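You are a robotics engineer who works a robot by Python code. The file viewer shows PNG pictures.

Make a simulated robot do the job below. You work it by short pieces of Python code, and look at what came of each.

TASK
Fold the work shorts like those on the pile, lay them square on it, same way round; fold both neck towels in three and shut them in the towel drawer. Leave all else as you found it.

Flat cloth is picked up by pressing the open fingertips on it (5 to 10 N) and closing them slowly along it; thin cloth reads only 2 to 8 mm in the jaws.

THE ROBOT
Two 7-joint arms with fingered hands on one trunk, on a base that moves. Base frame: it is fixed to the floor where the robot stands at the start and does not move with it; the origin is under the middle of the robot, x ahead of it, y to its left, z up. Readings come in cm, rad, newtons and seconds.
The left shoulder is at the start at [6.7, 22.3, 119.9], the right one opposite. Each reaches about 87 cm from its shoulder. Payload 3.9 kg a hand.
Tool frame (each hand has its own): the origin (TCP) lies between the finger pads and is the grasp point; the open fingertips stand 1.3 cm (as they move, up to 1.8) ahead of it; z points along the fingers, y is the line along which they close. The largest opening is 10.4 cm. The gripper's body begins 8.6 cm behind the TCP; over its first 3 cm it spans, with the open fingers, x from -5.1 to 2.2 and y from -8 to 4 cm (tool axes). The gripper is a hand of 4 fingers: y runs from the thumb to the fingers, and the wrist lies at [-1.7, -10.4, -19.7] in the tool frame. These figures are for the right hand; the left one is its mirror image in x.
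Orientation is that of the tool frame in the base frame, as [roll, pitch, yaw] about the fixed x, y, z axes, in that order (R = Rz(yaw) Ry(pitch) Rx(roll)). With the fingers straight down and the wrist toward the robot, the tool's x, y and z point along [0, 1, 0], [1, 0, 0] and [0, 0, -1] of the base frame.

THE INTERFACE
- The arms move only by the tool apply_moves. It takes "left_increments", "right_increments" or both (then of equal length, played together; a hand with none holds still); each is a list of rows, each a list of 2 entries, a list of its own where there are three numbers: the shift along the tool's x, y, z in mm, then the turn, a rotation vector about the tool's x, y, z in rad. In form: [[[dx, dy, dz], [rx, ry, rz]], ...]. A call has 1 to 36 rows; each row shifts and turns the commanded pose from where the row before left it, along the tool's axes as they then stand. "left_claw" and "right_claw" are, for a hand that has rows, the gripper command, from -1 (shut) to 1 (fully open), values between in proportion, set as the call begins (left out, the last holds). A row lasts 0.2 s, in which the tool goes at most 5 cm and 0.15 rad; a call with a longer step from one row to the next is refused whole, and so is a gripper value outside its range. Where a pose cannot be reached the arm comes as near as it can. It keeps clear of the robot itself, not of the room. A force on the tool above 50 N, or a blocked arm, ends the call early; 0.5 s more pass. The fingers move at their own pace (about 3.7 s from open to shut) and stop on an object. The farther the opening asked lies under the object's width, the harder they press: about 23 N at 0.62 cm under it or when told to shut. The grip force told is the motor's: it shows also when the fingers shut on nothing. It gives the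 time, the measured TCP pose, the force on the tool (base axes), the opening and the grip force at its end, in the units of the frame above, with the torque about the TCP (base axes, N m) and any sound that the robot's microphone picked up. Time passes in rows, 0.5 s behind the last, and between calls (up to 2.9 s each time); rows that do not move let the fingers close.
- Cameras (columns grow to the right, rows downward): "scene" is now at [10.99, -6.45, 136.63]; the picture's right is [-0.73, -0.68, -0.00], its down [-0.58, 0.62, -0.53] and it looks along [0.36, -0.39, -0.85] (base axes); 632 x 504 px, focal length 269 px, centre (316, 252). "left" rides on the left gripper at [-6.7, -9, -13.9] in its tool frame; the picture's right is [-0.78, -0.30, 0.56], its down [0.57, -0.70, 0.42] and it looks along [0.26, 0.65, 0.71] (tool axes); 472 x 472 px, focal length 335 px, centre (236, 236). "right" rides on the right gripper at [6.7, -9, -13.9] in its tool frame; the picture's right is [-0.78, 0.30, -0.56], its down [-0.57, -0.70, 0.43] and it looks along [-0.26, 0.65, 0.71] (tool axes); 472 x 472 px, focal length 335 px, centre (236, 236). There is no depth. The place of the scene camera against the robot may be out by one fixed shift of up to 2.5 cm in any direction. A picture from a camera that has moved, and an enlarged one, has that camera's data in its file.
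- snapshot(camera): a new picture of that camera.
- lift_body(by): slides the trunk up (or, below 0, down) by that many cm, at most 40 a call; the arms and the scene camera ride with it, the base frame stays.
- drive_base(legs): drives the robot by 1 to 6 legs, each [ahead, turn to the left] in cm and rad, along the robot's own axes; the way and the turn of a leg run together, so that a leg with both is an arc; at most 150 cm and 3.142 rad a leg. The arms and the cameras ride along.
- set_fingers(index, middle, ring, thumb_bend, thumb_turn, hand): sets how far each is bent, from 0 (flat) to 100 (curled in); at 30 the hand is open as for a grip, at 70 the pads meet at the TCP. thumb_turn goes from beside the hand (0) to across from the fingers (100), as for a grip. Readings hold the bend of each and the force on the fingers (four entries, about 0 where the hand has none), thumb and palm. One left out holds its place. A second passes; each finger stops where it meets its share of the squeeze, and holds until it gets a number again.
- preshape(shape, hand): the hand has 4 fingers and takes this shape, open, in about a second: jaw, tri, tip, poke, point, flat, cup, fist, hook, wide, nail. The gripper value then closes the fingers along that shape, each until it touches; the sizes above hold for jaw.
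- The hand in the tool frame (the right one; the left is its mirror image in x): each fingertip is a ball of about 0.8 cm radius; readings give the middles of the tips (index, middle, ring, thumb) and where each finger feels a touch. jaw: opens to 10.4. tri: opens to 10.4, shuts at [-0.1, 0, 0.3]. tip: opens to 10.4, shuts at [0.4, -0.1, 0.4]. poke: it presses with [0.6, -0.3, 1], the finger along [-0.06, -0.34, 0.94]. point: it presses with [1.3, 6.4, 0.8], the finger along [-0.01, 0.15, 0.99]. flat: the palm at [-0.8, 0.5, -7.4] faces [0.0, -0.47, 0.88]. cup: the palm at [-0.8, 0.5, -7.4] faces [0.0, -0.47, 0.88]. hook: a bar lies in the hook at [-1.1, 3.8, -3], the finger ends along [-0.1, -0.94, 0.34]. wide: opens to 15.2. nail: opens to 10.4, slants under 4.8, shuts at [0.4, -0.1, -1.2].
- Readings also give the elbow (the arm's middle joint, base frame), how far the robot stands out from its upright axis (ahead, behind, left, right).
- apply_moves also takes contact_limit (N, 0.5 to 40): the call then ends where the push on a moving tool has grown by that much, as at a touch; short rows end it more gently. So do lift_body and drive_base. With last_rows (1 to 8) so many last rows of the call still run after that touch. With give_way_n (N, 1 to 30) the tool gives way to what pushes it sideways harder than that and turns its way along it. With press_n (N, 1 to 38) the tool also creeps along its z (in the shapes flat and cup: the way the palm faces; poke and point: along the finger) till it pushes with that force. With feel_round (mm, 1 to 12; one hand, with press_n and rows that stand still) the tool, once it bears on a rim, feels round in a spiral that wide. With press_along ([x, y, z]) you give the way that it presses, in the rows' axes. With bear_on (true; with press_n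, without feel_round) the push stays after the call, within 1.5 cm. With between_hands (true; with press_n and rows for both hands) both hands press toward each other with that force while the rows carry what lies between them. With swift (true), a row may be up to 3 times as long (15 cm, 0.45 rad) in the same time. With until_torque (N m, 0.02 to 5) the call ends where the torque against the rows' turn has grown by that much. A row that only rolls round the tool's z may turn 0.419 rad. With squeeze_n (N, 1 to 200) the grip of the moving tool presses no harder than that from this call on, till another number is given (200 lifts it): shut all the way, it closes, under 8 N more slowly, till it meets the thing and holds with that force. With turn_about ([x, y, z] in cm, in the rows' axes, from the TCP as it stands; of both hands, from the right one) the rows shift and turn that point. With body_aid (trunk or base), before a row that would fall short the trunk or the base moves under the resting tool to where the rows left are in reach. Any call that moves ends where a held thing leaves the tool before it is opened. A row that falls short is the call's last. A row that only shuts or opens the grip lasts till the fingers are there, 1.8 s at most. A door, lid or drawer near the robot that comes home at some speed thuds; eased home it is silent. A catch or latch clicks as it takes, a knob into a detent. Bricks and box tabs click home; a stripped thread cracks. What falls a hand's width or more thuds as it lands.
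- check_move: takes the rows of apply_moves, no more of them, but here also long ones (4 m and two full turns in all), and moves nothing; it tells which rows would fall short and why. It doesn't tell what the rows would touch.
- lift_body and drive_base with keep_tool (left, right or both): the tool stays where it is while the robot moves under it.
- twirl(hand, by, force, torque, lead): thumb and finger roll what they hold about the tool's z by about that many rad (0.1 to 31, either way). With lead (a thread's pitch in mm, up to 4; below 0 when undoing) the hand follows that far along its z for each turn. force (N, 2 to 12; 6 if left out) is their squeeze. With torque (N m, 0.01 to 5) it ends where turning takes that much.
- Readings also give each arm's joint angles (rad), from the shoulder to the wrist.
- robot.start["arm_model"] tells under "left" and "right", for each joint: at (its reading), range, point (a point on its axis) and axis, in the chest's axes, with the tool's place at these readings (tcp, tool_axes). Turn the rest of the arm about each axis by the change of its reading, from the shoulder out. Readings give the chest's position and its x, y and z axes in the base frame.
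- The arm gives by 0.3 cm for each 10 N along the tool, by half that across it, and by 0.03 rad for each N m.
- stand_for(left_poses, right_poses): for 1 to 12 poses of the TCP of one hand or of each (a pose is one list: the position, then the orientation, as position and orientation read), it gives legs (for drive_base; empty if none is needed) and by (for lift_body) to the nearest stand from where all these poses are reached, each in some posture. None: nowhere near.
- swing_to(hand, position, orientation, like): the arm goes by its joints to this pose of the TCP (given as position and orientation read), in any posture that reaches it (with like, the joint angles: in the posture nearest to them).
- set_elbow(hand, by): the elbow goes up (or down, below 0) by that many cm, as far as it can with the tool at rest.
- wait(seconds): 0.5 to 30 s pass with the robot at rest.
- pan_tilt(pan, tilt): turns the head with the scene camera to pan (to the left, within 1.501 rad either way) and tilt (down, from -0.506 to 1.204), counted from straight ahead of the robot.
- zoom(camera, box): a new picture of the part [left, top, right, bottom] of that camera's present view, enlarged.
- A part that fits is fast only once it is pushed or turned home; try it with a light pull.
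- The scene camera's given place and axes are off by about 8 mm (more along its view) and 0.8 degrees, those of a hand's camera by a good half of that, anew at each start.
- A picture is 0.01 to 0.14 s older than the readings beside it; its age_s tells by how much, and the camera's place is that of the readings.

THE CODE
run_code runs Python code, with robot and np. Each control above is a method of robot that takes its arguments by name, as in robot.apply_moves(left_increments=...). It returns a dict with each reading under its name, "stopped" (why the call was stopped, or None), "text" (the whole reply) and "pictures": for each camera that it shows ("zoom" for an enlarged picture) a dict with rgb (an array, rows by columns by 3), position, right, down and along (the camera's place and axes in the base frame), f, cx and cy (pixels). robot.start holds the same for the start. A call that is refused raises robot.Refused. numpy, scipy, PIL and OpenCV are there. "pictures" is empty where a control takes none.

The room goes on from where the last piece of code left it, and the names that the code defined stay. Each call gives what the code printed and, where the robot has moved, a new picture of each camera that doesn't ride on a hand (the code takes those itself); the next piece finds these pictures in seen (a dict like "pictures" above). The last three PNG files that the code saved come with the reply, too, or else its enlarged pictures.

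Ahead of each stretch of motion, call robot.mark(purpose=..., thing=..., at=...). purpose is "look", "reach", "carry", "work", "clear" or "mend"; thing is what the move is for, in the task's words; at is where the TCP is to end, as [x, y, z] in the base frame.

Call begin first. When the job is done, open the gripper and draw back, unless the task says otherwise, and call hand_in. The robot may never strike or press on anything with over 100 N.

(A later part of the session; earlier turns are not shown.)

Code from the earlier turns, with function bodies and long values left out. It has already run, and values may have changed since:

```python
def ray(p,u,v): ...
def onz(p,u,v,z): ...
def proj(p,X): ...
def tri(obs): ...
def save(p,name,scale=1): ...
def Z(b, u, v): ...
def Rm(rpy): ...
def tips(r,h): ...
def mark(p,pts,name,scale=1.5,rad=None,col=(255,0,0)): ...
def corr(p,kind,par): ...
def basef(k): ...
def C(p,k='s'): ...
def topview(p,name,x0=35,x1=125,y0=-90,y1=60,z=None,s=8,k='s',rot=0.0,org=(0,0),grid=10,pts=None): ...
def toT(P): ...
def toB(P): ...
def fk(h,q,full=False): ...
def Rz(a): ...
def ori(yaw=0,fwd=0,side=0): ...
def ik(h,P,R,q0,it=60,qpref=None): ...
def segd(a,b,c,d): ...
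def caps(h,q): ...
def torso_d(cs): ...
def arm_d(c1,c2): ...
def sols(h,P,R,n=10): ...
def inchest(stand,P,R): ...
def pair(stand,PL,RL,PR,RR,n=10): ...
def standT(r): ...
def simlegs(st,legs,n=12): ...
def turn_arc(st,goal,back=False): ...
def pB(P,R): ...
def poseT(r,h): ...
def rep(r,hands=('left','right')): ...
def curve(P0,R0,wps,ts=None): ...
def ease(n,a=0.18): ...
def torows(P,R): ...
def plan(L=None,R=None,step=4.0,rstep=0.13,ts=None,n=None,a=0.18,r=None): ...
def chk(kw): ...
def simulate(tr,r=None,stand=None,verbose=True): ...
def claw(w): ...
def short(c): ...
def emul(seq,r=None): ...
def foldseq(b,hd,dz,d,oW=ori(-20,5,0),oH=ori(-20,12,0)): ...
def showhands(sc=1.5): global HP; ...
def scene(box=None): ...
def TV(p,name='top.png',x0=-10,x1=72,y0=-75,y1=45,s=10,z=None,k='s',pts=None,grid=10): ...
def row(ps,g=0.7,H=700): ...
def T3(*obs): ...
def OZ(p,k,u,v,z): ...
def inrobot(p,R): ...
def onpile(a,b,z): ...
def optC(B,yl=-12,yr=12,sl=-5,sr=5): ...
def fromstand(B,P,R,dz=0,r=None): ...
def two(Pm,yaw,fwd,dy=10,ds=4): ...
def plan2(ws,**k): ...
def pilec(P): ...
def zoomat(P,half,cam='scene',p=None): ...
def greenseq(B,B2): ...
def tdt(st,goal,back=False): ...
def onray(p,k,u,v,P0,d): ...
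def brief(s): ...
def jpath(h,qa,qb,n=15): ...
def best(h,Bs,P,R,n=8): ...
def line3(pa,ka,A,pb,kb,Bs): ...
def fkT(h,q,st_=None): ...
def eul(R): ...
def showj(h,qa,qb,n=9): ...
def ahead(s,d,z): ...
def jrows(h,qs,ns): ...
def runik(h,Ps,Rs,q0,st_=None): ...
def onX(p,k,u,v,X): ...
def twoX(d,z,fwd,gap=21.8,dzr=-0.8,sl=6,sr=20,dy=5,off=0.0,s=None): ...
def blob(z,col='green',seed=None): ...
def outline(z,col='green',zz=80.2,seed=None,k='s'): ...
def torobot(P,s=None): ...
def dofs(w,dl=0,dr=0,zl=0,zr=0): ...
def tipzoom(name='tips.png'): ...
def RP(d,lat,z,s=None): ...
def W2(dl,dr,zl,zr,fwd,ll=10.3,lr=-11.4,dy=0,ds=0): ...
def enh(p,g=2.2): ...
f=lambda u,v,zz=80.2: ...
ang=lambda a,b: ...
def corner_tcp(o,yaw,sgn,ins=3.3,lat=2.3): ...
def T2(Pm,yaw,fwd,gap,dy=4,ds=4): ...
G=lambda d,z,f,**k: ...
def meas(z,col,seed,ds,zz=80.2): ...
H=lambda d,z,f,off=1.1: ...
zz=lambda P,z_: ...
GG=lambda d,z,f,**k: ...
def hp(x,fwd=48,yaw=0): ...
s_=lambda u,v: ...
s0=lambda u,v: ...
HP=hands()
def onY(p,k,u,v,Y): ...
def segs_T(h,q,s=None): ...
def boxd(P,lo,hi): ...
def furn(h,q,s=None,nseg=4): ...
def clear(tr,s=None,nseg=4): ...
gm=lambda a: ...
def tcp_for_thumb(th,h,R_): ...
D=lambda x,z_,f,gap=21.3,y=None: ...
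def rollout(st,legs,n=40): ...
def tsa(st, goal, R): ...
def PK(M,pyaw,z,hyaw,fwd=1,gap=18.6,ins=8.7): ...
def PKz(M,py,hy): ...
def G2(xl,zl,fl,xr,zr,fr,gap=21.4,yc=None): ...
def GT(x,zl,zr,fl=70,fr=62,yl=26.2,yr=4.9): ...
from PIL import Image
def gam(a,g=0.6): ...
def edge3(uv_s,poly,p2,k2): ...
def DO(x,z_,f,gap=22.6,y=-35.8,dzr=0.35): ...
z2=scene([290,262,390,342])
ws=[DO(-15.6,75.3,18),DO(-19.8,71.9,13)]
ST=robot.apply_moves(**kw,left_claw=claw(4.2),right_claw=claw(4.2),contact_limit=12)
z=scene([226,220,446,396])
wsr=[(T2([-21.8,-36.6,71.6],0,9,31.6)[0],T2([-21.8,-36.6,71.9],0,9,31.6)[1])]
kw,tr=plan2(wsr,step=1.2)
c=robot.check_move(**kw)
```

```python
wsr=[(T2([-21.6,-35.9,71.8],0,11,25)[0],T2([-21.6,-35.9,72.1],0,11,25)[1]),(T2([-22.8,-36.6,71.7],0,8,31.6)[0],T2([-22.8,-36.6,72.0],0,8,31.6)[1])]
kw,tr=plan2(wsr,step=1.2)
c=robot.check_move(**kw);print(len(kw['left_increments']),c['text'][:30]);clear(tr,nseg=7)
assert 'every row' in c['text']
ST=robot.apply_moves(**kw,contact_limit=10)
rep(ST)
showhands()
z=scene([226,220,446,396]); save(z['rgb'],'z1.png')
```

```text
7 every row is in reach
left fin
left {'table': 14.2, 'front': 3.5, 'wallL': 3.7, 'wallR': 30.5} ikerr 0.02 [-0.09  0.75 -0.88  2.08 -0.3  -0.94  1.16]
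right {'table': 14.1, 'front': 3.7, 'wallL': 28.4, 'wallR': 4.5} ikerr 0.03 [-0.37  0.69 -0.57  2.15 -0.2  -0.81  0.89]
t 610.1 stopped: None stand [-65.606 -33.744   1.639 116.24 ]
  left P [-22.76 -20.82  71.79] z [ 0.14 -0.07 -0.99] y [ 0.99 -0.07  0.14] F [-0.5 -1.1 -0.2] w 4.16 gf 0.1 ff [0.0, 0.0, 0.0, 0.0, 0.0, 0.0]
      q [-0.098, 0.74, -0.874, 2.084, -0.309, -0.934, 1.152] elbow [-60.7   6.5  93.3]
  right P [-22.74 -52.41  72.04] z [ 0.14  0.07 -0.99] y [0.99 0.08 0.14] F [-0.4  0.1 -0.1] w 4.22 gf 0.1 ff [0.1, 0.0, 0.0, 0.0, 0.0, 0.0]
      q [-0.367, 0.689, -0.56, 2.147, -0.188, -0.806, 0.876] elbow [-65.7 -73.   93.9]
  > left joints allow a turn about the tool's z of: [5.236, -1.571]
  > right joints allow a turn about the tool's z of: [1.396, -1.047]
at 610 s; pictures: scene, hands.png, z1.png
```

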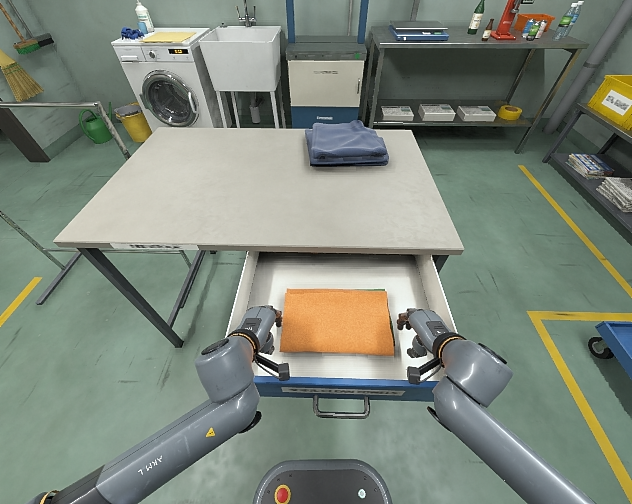

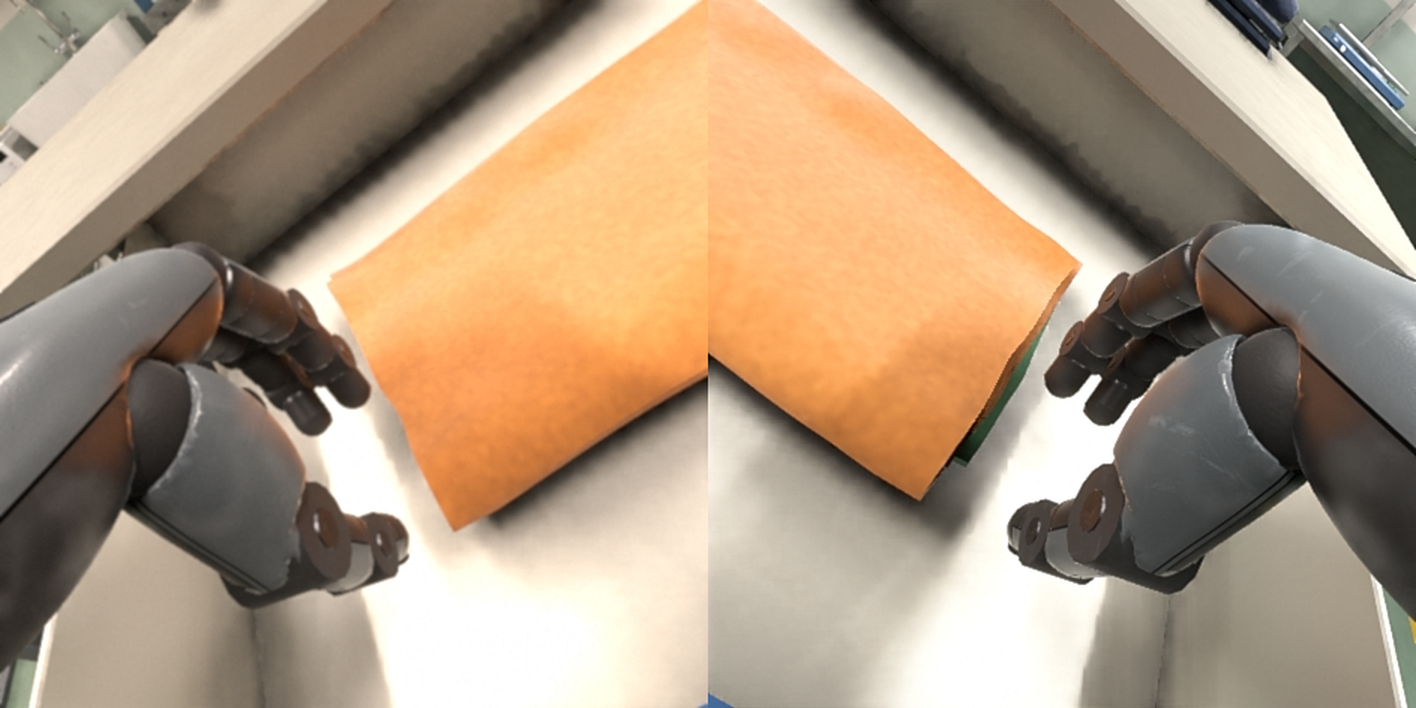

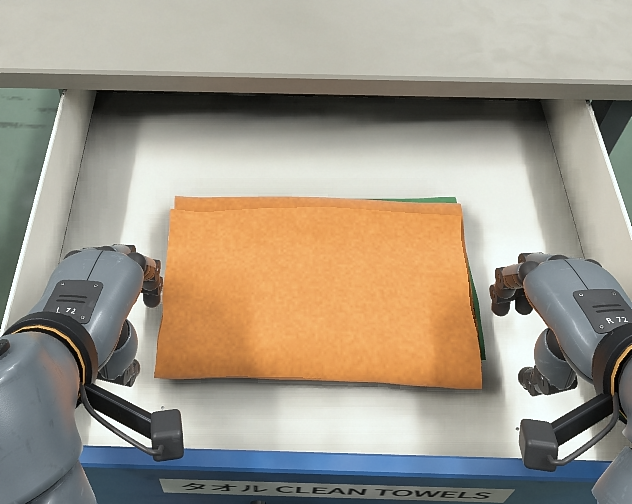

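```python
for n,(u,v) in {'farL':(175,197),'farR':(461,204),'topL':(170,209),'topR':(461,215),'nearL':(155,378),'nearR':(482,389)}.items(): print(n,OZ(z,'s',u,v,70.0))
print('nearL',T3((z,'s',155,378),(HP['l'],'l',454/1.5,531/1.5)),'nearR',T3((z,'s',482,389),(HP['r'],'r',(921-708)/1.5,499/1.5)))
print('topL',T3((z,'s',170,209),(HP['l'],'l',329/1.5,283/1.5)),'topR',T3((z,'s',461,215),(HP['r'],'r',(1079-708)/1.5,264/1.5)))
zl_=robot.zoom(camera='left',box=[190,160,390,360])['pictures']['zoom']
zr_=robot.zoom(camera='right',box=[100,155,290,345])['pictures']['zoom']
Image.fromarray(np.hstack([gam(zl_['rgb'],1.),gam(zr_['rgb'],.8)])).resize((1416,708),Image.LANCZOS).save('z2.png')
z3=scene([270,280,410,392]); save(z3['rgb'],'z1.png')
```

```text
farL [ -8.2 -22.7  70. ]
farR [ -8.5 -50.4  70. ]
topL [ -9.6 -22.3  70. ]
topR [ -9.8 -50.2  70. ]
nearL [-25.9 -22.7  70. ]
nearR [-26.3 -49.4  70. ]
nearL (array([-26. , -22.7,  70.1]), array([0., 0.])) nearR (array([-26.7, -49.1,  71.3]), array([0.05, 0.05]))
topL (array([ -9.7, -22.4,  70.1]), array([0.08, 0.08])) topR (array([-10.3, -49.9,  70.8]), array([0.07, 0.07]))
at 610 s; pictures: z2.png, z1.png
```

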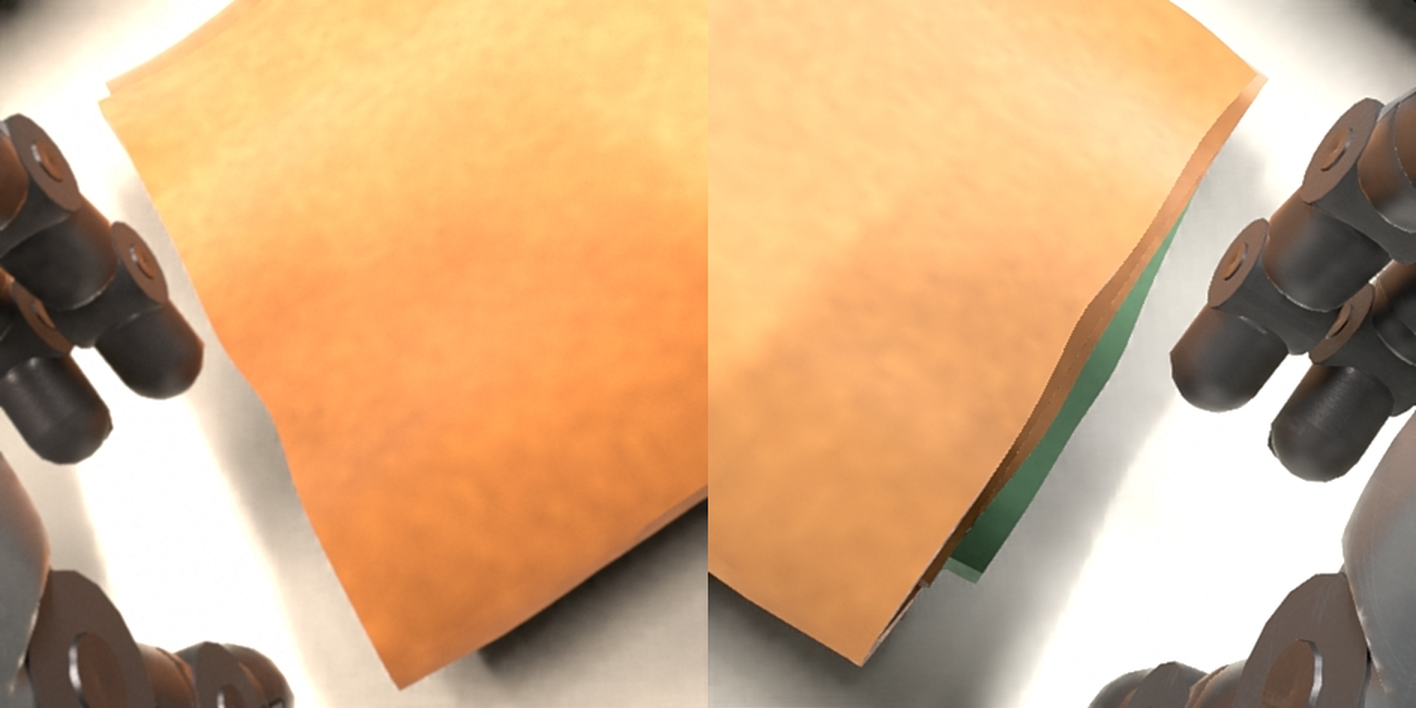

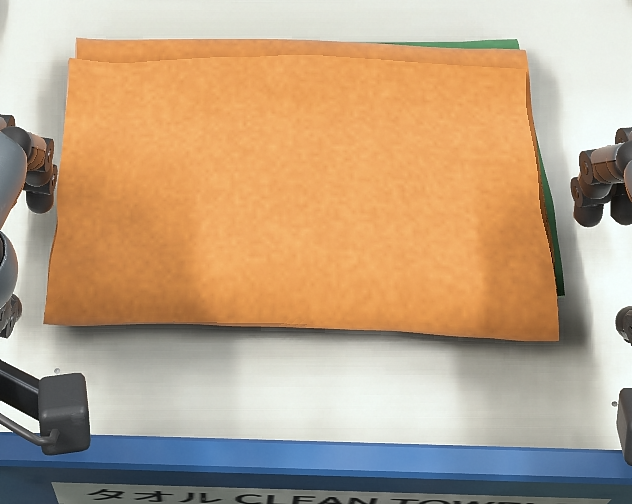

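```python
s=standT(ST)
up=[(T2([-21.5,-36.3,79],0,9,31)[0],T2([-22.6,-36.3,78.5],0,12,30)[1]),((np.array([-15,-17,89.]),ori(0,14,0)),(np.array([-23,-49.5,82.5]),ori(0,24,0)))]
kw,tr=plan2(up)
c=robot.check_move(**kw);print(len(kw['left_increments']),c['text'][:30]);clear(tr,nseg=7);log,q=simulate(tr)
for back in [8,10,12,14]:
    s2=s+np.array([-back*np.cos(np.radians(s[2])),-back*np.sin(np.radians(s[2])),0,0])
    P0=up[-1][1][0]+np.array([s2[0]-s[0],s2[1]-s[1],0])
    wps=[(np.array([-37.5,-48.5,80.0]),ori(0,33,0)),(np.array([-38.3,-48,73.0]),ori(0,40,0)),(np.array([-20,-48,72.5]),ori(0,46,0)),(np.array([-1.2,-48,72.5]),ori(0,52,0))]
    seq=[(s,None,u[1]) for u in up]+[(s2,None,w) for w in wps]
    print(back,brief(emul(seq)))
    f=curve(P0,up[-1][1][1],wps);Ps,Rs=f(np.linspace(0,1,40))
    Q,E=runik('right',Ps,Rs,q['right'],s2)
    print('  err',E.max().round(2),'q2max',Q[:,1].max().round(2),'q4',Q[:,3].min().round(2),Q[:,3].max().round(2),'torso',round(min(torso_d(caps('right',x)) for x in Q),1))
```

```text
6 every row is in reach
left fin
left {'table': 14.2, 'front': 3.6, 'wallL': 3.7, 'wallR': 34.4} ikerr 0.0 [ 0.15  0.81 -0.66  2.33  0.   -1.3   1.01]
right {'table': 16.7, 'front': 3.8, 'wallL': 31.8, 'wallR': 4.5} ikerr 0.03 [-0.49  0.55 -0.61  2.34 -0.67 -0.86  0.99]
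ik err 0.03 arm-arm 14.2 torso L,R 8.6 4.3 {'left': array([ 0.153,  0.814, -0.659,  2.334,  0.003, -1.302,  1.009]), 'right': array([-0.488,  0.551, -0.607,  2.338, -0.669, -0.86 ,  0.99 ])}
8 every row is in reach
  err 0.03 q2max 0.57 q4 0.82 2.34 torso -3.1
10 every row is in reach
  err 0.03 q2max 0.55 q4 0.7 2.34 torso -1.7
12 every row is in reach
  err 0.03 q2max 0.55 q4 0.54 2.34 torso -0.0
14 every row is in reach
  err 0.03 q2max 0.55 q4 0.32 2.34 torso 0.5
at 610 s; pictures: scene
```

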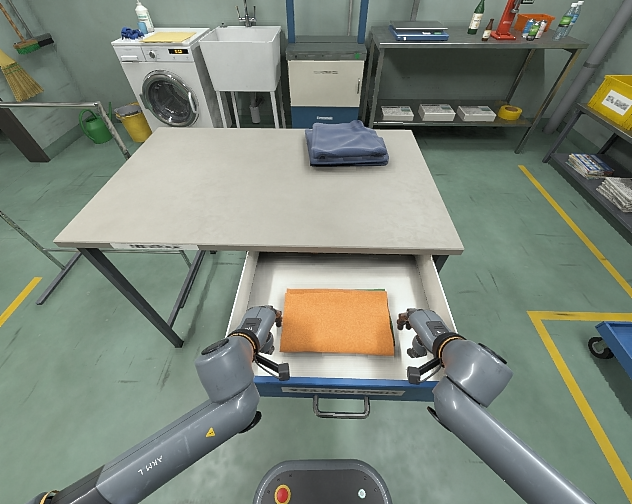

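```python
robot.mark(purpose='clear',thing='orange neck towel',at=list(toB(up[-1][1][0])))
kw,tr=plan2(up,step=3.0)
ST=robot.apply_moves(**kw,left_claw=1,right_claw=-0.95)
rep(ST)
z=scene([226,220,446,396]); save(z['rgb'],'z1.png')
```

```text
t 612.2 stopped: None stand [-65.586 -33.741   1.639 116.22 ]
  left P [-14.91 -17.    88.97] z [ 0.24  0.01 -0.97] y [0.97 0.   0.24] F [-0.7 -1.  -0.4] w 10.16 gf 0.1 ff [0.0, 0.1, 0.0, 0.1, 0.1, 0.0]
      q [0.166, 0.824, -0.667, 2.332, 0.01, -1.307, 1.016] elbow [-52.9   8.6  96. ]
  right P [-22.96 -49.46  82.49] z [ 0.4  -0.   -0.92] y [ 0.92 -0.    0.4 ] F [ 0.1  0.6 -0.2] w 0.32 gf 0.0 ff [0.0, 0.0, 0.1, 0.0, 0.0, 0.1]
      q [-0.475, 0.564, -0.614, 2.339, -0.663, -0.878, 0.998] elbow [-69.4 -69.5  93. ]
  > left joints allow a turn about the tool's z of: [4.538, -1.396]
  > right joints allow a turn about the tool's z of: [1.047, -5.585]
at 612 s; pictures: scene, z1.png
```

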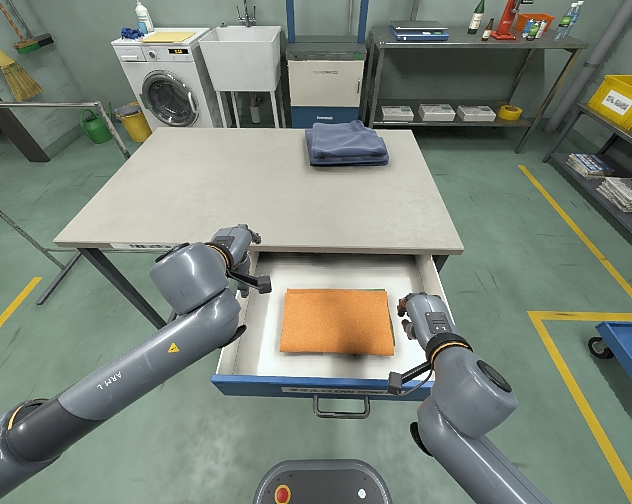

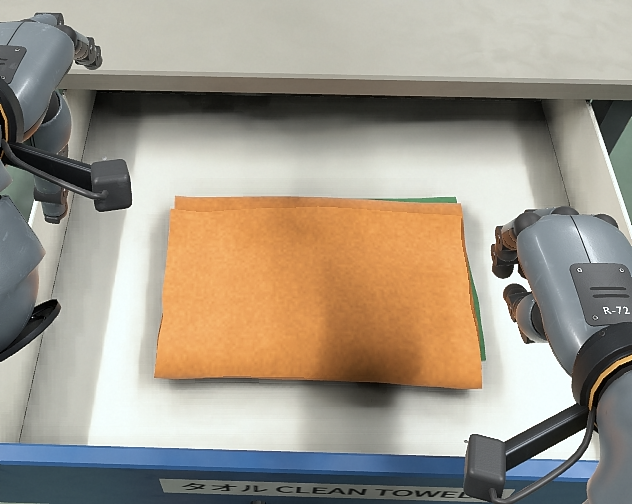

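```python
robot.mark(purpose='reach',thing='towel drawer',at=list(toB(np.array([-37,-50,72.8]))))
ST=robot.drive_base(legs=[[-8.5,0.0]])
rep(ST)
wps=[(np.array([-36.8,-50.5,80.3]),ori(5,31,0)),(np.array([-38.0,-50.3,76.5]),ori(5,37,0)),(np.array([-37.3,-50,72.8]),ori(4,42,0))]
kw,tr=plan(R=wps,step=2.5)
c=robot.check_move(**kw);print(len(kw['right_increments']),c['text'][:160]);clear(tr,nseg=7);simulate(tr)
t=np.array(ST['right_fingertips'])
print(np.round([[*(P+R@t[1])[[0,2]],*(P+R@t[3])[[0,2]]] for P,R in zip(*tr['right'])],1))
wp2=wps+[(np.array([-20,-49,72.6]),ori(2,47,0)),(np.array([-1.0,-48.5,72.5]),ori(0,52,0))]
kw2,tr2=plan(R=wp2,step=3)
c=robot.check_move(**kw2);print(len(kw2['right_increments']),c['text'][:160])
```

```text
t 613.8 stopped: None stand [-73.958 -33.992   1.725 116.24 ]
  left P [-23.35 -17.21  88.9 ] z [ 0.24  0.01 -0.97] y [0.97 0.   0.24] F [-0.3 -0.9 -0.3] w 10.16 gf 0.1 ff [0.0, 0.0, 0.1, 0.0, 0.0, 0.1]
      q [0.164, 0.824, -0.668, 2.332, 0.007, -1.307, 1.018] elbow [-61.5   8.4  96. ]
  right P [-31.31 -49.63  82.46] z [ 0.4  -0.   -0.92] y [0.92 0.   0.4 ] F [ 0.3  0.3 -0.3] w 0.2 gf 0.0 ff [0.0, 0.1, 0.1, 0.1, 0.0, 0.0]
      q [-0.475, 0.564, -0.614, 2.339, -0.661, -0.878, 0.998] elbow [-77.7 -69.7  93. ]
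7 every row is in reach
right fingertips at the last pose, as now bent (base frame): [[8.0, -43.4, 73.2], [7.8, -45.3, 73.1], [7.4, -47.2, 73.5], [6.4, -44.1, 71.
right {'table': 26.7, 'front': -1.4, 'wallL': 33.9, 'wallR': 8.2} ikerr 0.02 [-0.7   0.58 -0.47  1.91 -2.07 -0.51  2.4 ]
ik err 0.02 arm-arm 18.2 torso L,R 14.5 0.6 {'left': array([ 0.164,  0.824, -0.668,  2.332,  0.007, -1.307,  1.018]), 'right': array([-0.704,  0.578, -0.466,  1.911, -2.069, -0.51 ,  2.397])}
[[-30.3  82.5 -32.1  81.7]
 [-32.   82.3 -33.8  81.5]
 [-34.2  81.6 -36.   80.7]
 [-35.7  80.5 -37.4  79.6]
 [-36.6  78.8 -38.3  77.8]
 [-37.   76.6 -38.6  75.4]
 [-36.7  74.5 -38.3  73.3]
 [-36.3  73.1 -37.8  71.9]]
23 every row is in reach
right fingertips at the last pose, as now bent (base frame): [[44.1, -47.2, 73.2], [43.7, -49.1, 73.1], [43.2, -51.0, 73.4], [42.7, -47.8,
at 614 s; pictures: scene
```

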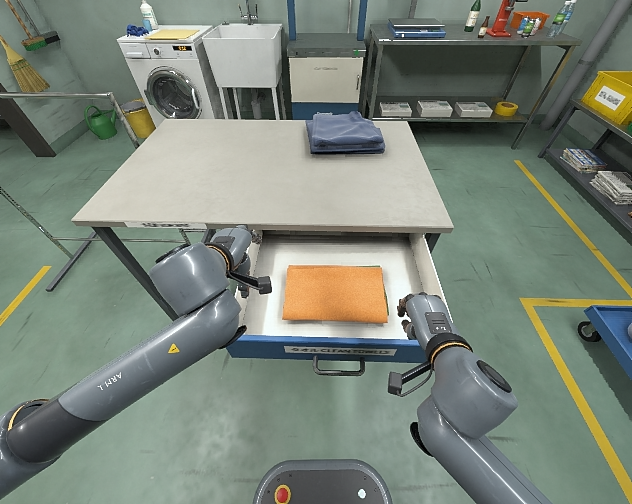

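```python
wps=[(np.array([-37.3,-50.8,80.6]),ori(6,33,0)),(np.array([-39.2,-50.6,76.0]),ori(6,43,0)),(np.array([-38.0,-50,71.0]),ori(4,51,0))]
kw,tr=plan(R=wps,step=2.5)
c=robot.check_move(**kw);print(len(kw['right_increments']),c['text'][:200]);clear(tr,nseg=7);simulate(tr)
print(np.round([[*(P+R@t[1])[[0,2]],*(P+R@[0,3.9,-1.2])[[0,2]]] for P,R in zip(*tr['right'])],1))
wp2=wps+[(np.array([-20,-49,71]),ori(2,54,0)),(np.array([-1.0,-48.5,71]),ori(0,56,0))]
kw2,tr2=plan(R=wp2,step=3)
c=robot.check_move(**kw2);print(len(kw2['right_increments']),c['text'][:200]);simulate(tr2)
```

```text
9 every row is in reach
right fingertips at the last pose, as now bent (base frame): [[7.2, -43.3, 71.6], [7.0, -45.1, 71.5], [6.6, -47.0, 71.8], [5.8, -43.9, 70.1]]
right {'table': 26.7, 'front': -0.1, 'wallL': 33.9, 'wallR': 8.3} ikerr 0.03 [-0.62  0.61 -0.55  1.74 -2.24 -0.76  2.61]
ik err 0.03 arm-arm 18.0 torso L,R 14.5 -0.5 {'left': array([ 0.164,  0.824, -0.668,  2.332,  0.007, -1.307,  1.018]), 'right': array([-0.616,  0.613, -0.554,  1.743, -2.24 , -0.764,  2.608])}
[[-30.3  82.5 -28.2  85.1]
 [-31.7  82.4 -29.7  85.1]
 [-33.8  82.  -32.   84.8]
 [-35.5  81.3 -33.9  84.2]
 [-36.7  80.3 -35.3  83.3]
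 [-37.7  78.4 -36.5  81.5]
 [-38.2  76.4 -37.2  79.6]
 [-38.1  74.5 -37.2  77.7]
 [-37.6  72.6 -36.9  75.9]
 [-37.1  71.5 -36.5  74.8]]
25 every row is in reach
right fingertips at the last pose, as now bent (base frame): [[44.0, -47.2, 71.7], [43.7, -49.1, 71.6], [43.2, -50.9, 71.9], [42.7, -47.9, 70.1]]
ik err 0.03 arm-arm 17.6 torso L,R 14.5 -0.5 {'left': array([ 0.164,  0.824, -0.668,  2.332,  0.007, -1.307,  1.018]), 'right': array([ 0.473,  0.271, -0.522,  0.63 , -2.203, -0.671,  2.837])}
at 614 s; pictures: scene
```

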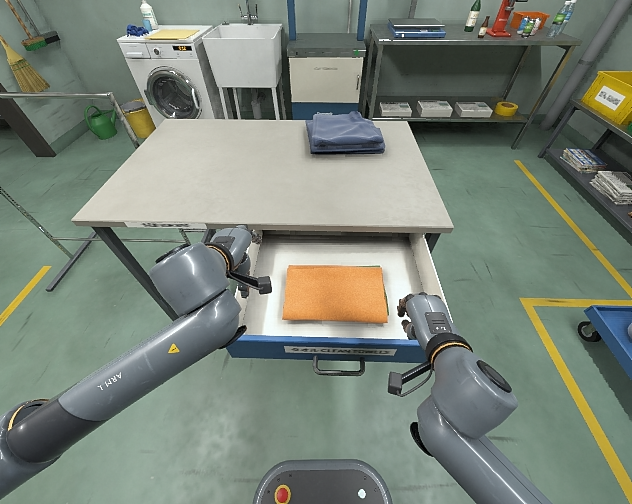

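```python
ST=robot.apply_moves(**kw)
rep(ST,['right'])
pr=robot.snapshot(camera='right')['pictures']['right'];Image.fromarray(pr['rgb']).resize((708,708),Image.LANCZOS).save('r.png')
```

```text
t 616.1 stopped: None stand [-74.068 -33.998   1.725 116.15 ]
  right P [-38.07 -50.01  71.03] z [ 0.78  0.05 -0.63] y [0.63 0.04 0.78] F [0.  0.6 0.4] w 0.2 gf 0.0 ff [0.1, 0.0, 0.1, 0.1, 0.0, 0.0]
      q [-0.6, 0.634, -0.579, 1.742, -2.201, -0.787, 2.585] elbow [-80.8 -71.2  95.5]
  > right joints allow a turn about the tool's z of: [1.396, -5.411]
at 616 s; pictures: scene, r.png
```

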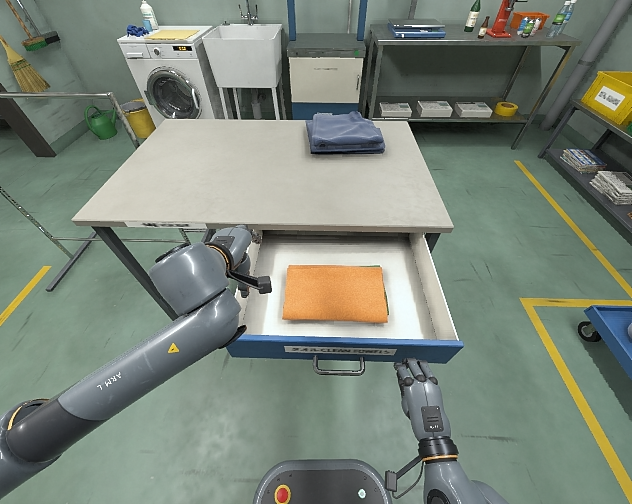

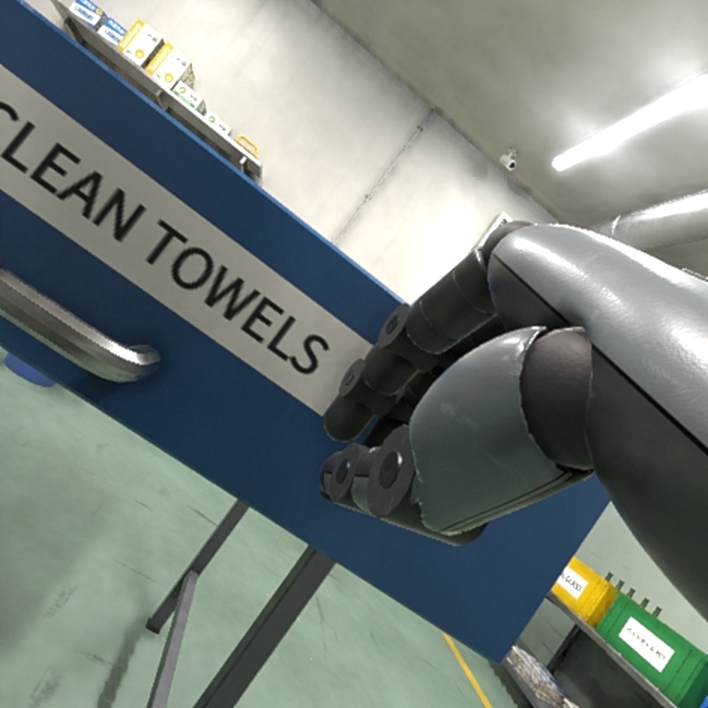

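```python
P0,R0=poseT(ST,'right')
steps=[0.5,0.7,0.6,0.5,0.7,1.1,1.5]+[1.9]*12+[1.7,1.3,1.0,0.7,0.4]
xs=np.r_[0,np.cumsum(steps)];print(xs[-1],len(steps))
Ps=[P0+np.array([x,0,0]) for x in xs]
kw=dict(right_increments=torows(Ps,[R0]*len(Ps)))
c=robot.check_move(right_increments=torows(Ps+[P0+[37.5,0,0]],[R0]*(len(Ps)+1)));print(c['text'][:100])
assert 'every row' in c['text']
robot.mark(purpose='work',thing='towel drawer',at=list(toB(np.array([-1.8,-50,71]))))
ST=robot.apply_moves(**kw)
rep(ST,['right'])
pr=robot.snapshot(camera='right')['pictures']['right'];Image.fromarray(pr['rgb']).resize((708,708),Image.LANCZOS).save('r.png')
```

```text
33.49999999999999 24
every row is in reach
right fingertips at the last pose, as now bent (base frame): [[44.3, -48.7, 71
t 621.3 stopped: None stand [-74.222 -34.051   1.719 116.2  ]
  right P [ -5.15 -50.1   70.84] z [ 0.78  0.05 -0.62] y [0.62 0.04 0.78] F [-14.3  -1.4  -1.9] w 0.24 gf 0.1 ff [0.0, 14.2, 0.1, 0.1, 0.0, 0.0]
      q [0.29, 0.394, -0.503, 0.949, -2.161, -0.496, 2.765] elbow [-54.8 -65.   90.9]
  > right joints allow a turn about the tool's z of: [1.047, -2.269]
at 621 s; pictures: scene, r.png
```

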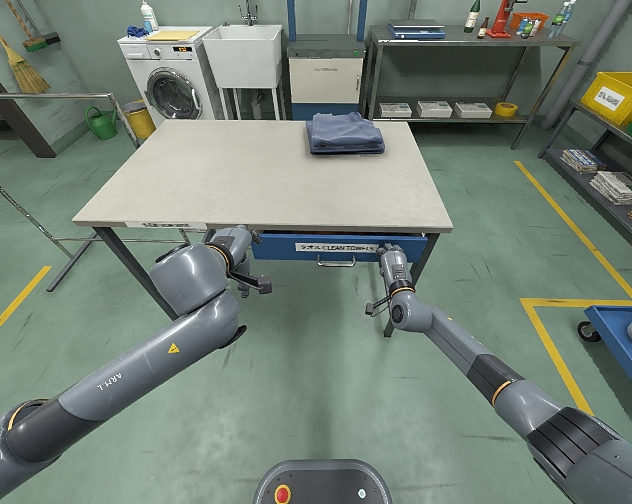

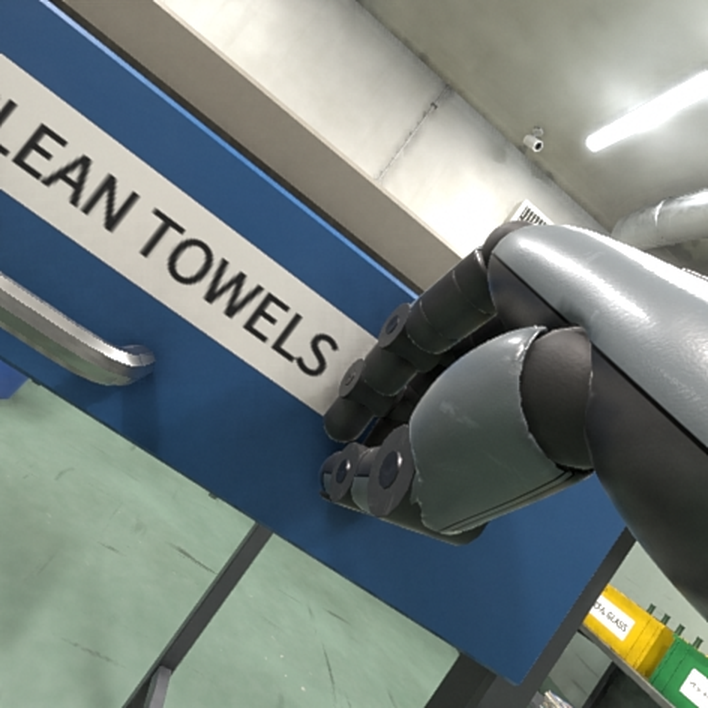

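```python
z=scene([240,200,440,290]); save(z['rgb'],'z1.png');print(z['rgb'].shape)
print(ST['text'][-300:])
```

```text
(504, 632, 3)
.047, -2.269]
trunk travel left (down, up): [-61.5, 32.5]
robot x, y, heading: [-27.14, -23.27, -0.117]
stands out: [71.0, 24.0, 50.0, 39.0]
chest position: [-27.26, -22.98, 116.2]
chest axes: [[0.9934, -0.1146, 0.0013], [0.1146, 0.9934, 0.0004], [-0.0014, -0.0002, 1.0]]
head pan, tilt: [0.0, 0.848]
at 621 s; pictures: z1.png
```

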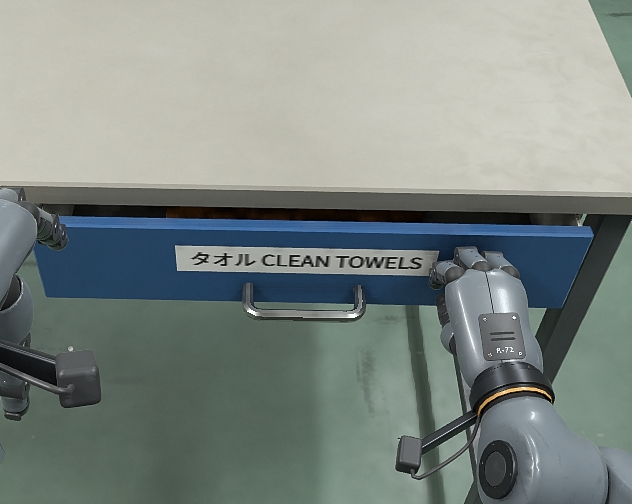

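```python
P0,R0=poseT(ST,'right')
xs=np.r_[0,np.cumsum([0.4]*6+[0.25]*8)]
Ps=[P0+np.array([x,0,0]) for x in xs]
ST=robot.apply_moves(right_increments=torows(Ps,[R0]*len(Ps)),contact_limit=10)
rep(ST,['right']);print(ST['text'][-300:])
z=scene([240,200,440,290]); save(z['rgb'],'z1.png')
pr=robot.snapshot(camera='right')['pictures']['right'];Image.fromarray(pr['rgb']).resize((708,708),Image.LANCZOS).save('r.png')
```

```text
t 624.3 stopped: stopped in row 13 (right hand): the force on the tool changed by as much as was asked; the commanded pose now lies on the row's line, as far along as the tool got stand [-74.246 -34.024   1.731 116.19 ]
  right P [ -2.21 -50.12  70.76] z [ 0.78  0.05 -0.62] y [0.62 0.04 0.78] F [-15.3  -0.8  -1.6] w 0.28 gf 0.1 ff [0.0, 15.4, 0.0, 0.0, 0.0, 0.1]
      q [0.41, 0.38, -0.548, 0.791, -2.176, -0.52, 2.848] elbow [-51.4 -63.9  92.2]
  > right joints allow a turn about the tool's z of: [1.396, -1.92]
  > heard: thud
  > stopped in row 13 (right hand): the force on the tool changed by as much as was asked; the commanded pose now lies on the row's line, as far along as the tool got
16.19]
chest axes: [[0.9934, -0.1144, 0.0017], [0.1144, 0.9934, 0.0001], [-0.0017, 0.0001, 1.0]]
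head pan, tilt: [0.0, 0.848]
heard: thud
stopped in row 13 (right hand): the force on the tool changed by as much as was asked; the commanded pose now lies on the row's line, as far along as the tool got
at 624 s; pictures: scene, z1.png, r.png
```

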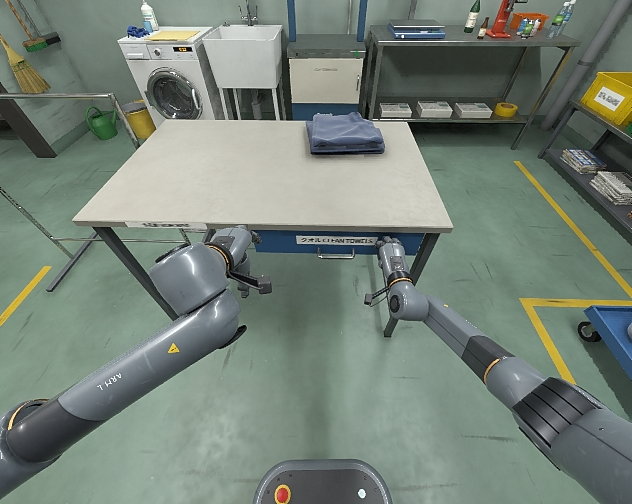

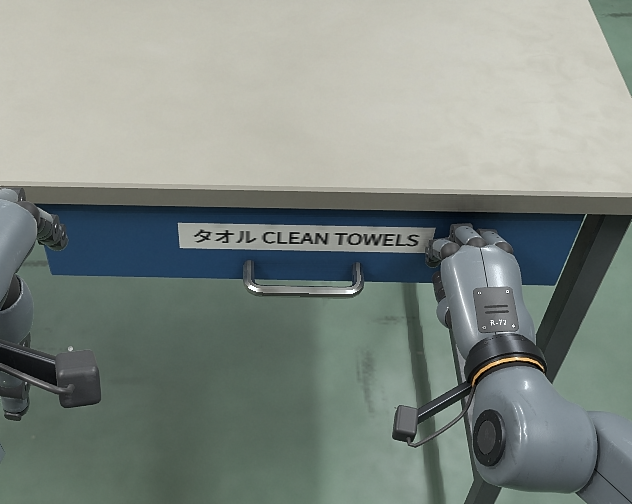

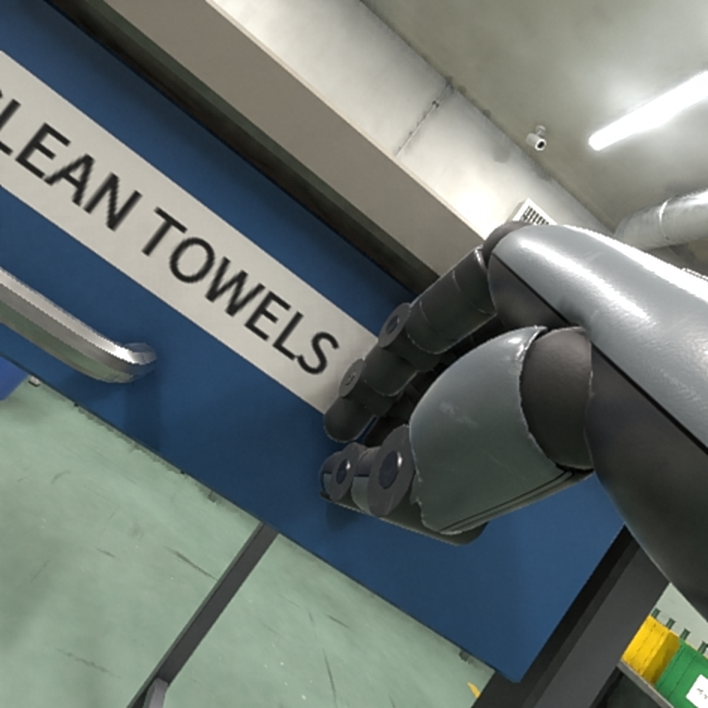

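```python
P0,R0=poseT(ST,'right')
back1=[(P0+np.array([-5,0,0.3]),R0)]
wps=[(P0+np.array([-6,0,0.4]),R0),(np.array([-16,-51.5,75.5]),ori(2,40,0)),(np.array([-23,-53,83.0]),ori(2,22,0))]
kw,tr=plan(R=wps,step=3.5)
c=robot.check_move(**kw);print(len(kw['right_increments']),c['text'][:60]);simulate(tr)
assert 'every row' in c['text']
print(np.round(tr['right'][0],1)[:,[0,2]].tolist())
robot.mark(purpose='clear',thing='towel drawer',at=list(toB(wps[-1][0])))
ST=robot.apply_moves(**kw,right_claw=1)
rep(ST)
```

```text
9 every row is in reach
right fingertips at the last pose, as 
ik err 0.02 arm-arm 17.3 torso L,R 14.5 3.1 {'left': array([ 0.166,  0.824, -0.667,  2.334,  0.009, -1.309,  1.016]), 'right': array([-0.017,  1.041, -0.723,  2.22 , -0.312, -0.929,  1.352])}
[[-2.2, 70.8], [-4.0, 70.8], [-7.1, 71.0], [-10.0, 71.6], [-12.8, 73.2], [-15.4, 75.0], [-17.8, 76.9], [-19.9, 79.1], [-22.0, 81.5], [-23.0, 83.0]]
t 627.0 stopped: None stand [-74.045 -34.015   1.725 116.24 ]
  left P [-23.41 -17.19  88.89] z [ 0.24  0.01 -0.97] y [ 0.97 -0.    0.24] F [-0.5 -1.  -0.3] w 10.16 gf 0.0 ff [0.1, 0.0, 0.0, 0.1, 0.0, 0.0]
      q [0.164, 0.824, -0.668, 2.33, 0.007, -1.306, 1.018] elbow [-61.5   8.4  96. ]
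  right P [-22.44 -53.03  83.36] z [ 0.37  0.02 -0.93] y [0.93 0.04 0.37] F [ 0.   0.5 -0.3] w 10.1 gf 0.0 ff [0.0, 0.0, 0.0, 0.1, 0.1, 0.1]
      q [-0.117, 0.85, -0.581, 2.215, -0.272, -0.916, 1.107] elbow [-66.5 -76.8  95.8]
  > right joints allow a turn about the tool's z of: [1.92, -1.047]
at 627 s; pictures: scene
```

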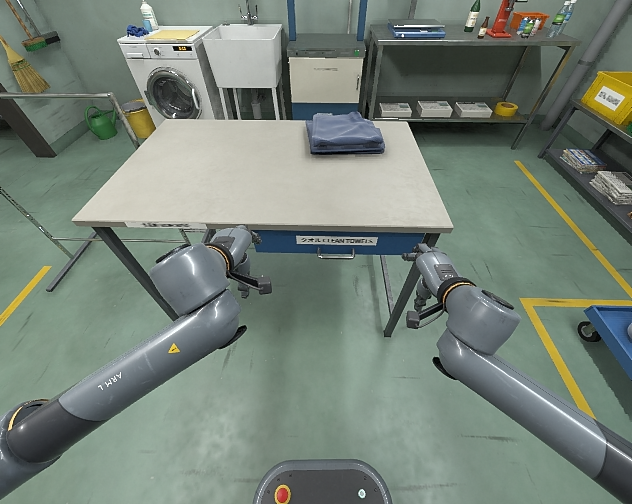

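```python
z=scene([250,205,430,285]); 
z1=scene([290,95,400,175]); save(z1['rgb'],'z1.png')
showhands()
save(z['rgb'],'z2.png')
p=scene()
for u,v in [(322,259),(350,260)]: print(OZ(p,'s',u,v,68.7))
```

```text
[ -4.6 -32.6  68.7]
[ -4.8 -41.3  68.7]
at 627 s; pictures: z1.png, hands.png, z2.png
```

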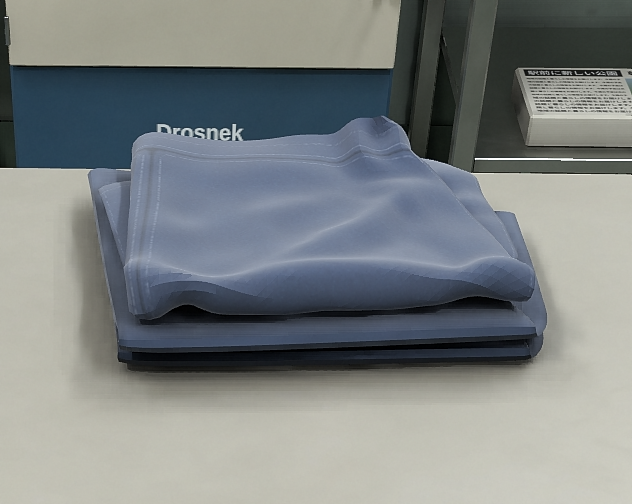

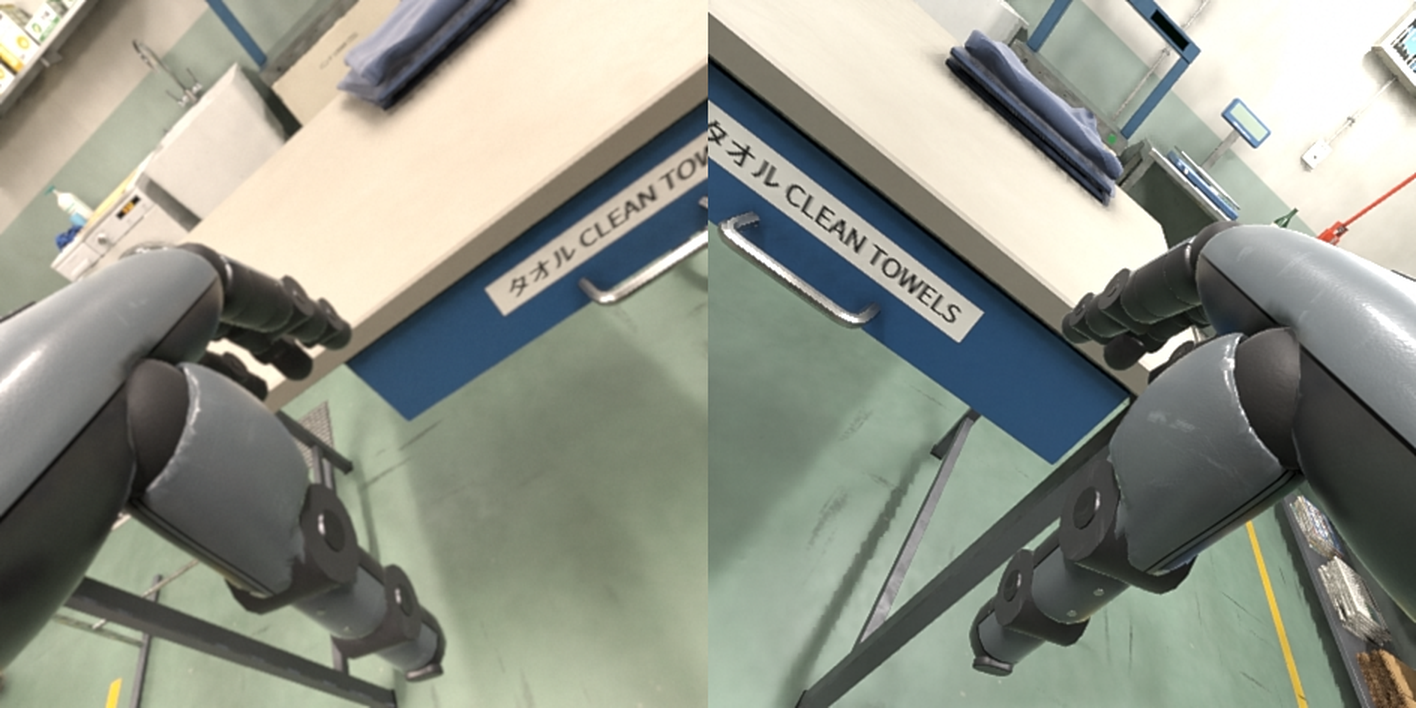

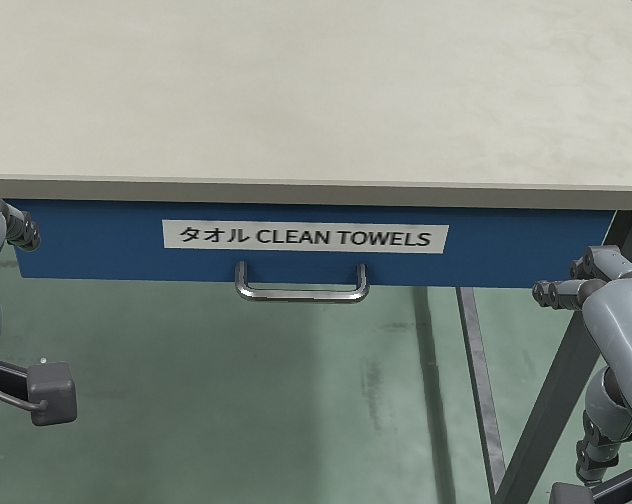

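```python
print(OZ(z,'s',302,295,68.7))
print(T3((z,'s',362,266),(HP['r'],'r',(872-708)/1.5,311/1.5)),T3((z,'s',241,263),(HP['l'],'l',585/1.5,284/1.5),(HP['r'],'r',(753-708)/1.5,217/1.5)))
print(T3((z,'s',21,277),(HP['l'],'l',410/1.5,420/1.5)))
```

```text
[ -3.8 -37.   68.7]
(array([  0.3, -42.5,  68. ]), array([0.17, 0.17])) (array([ -0. , -31.5,  68.6]), array([0.11, 0.26, 0.16]))
(array([ 3.1, -9.8, 62.8]), array([0.22, 0.22]))
at 627 s; pictures: none, as the robot has not moved
```

Request:
hand_in()

```text
Handed in.
```

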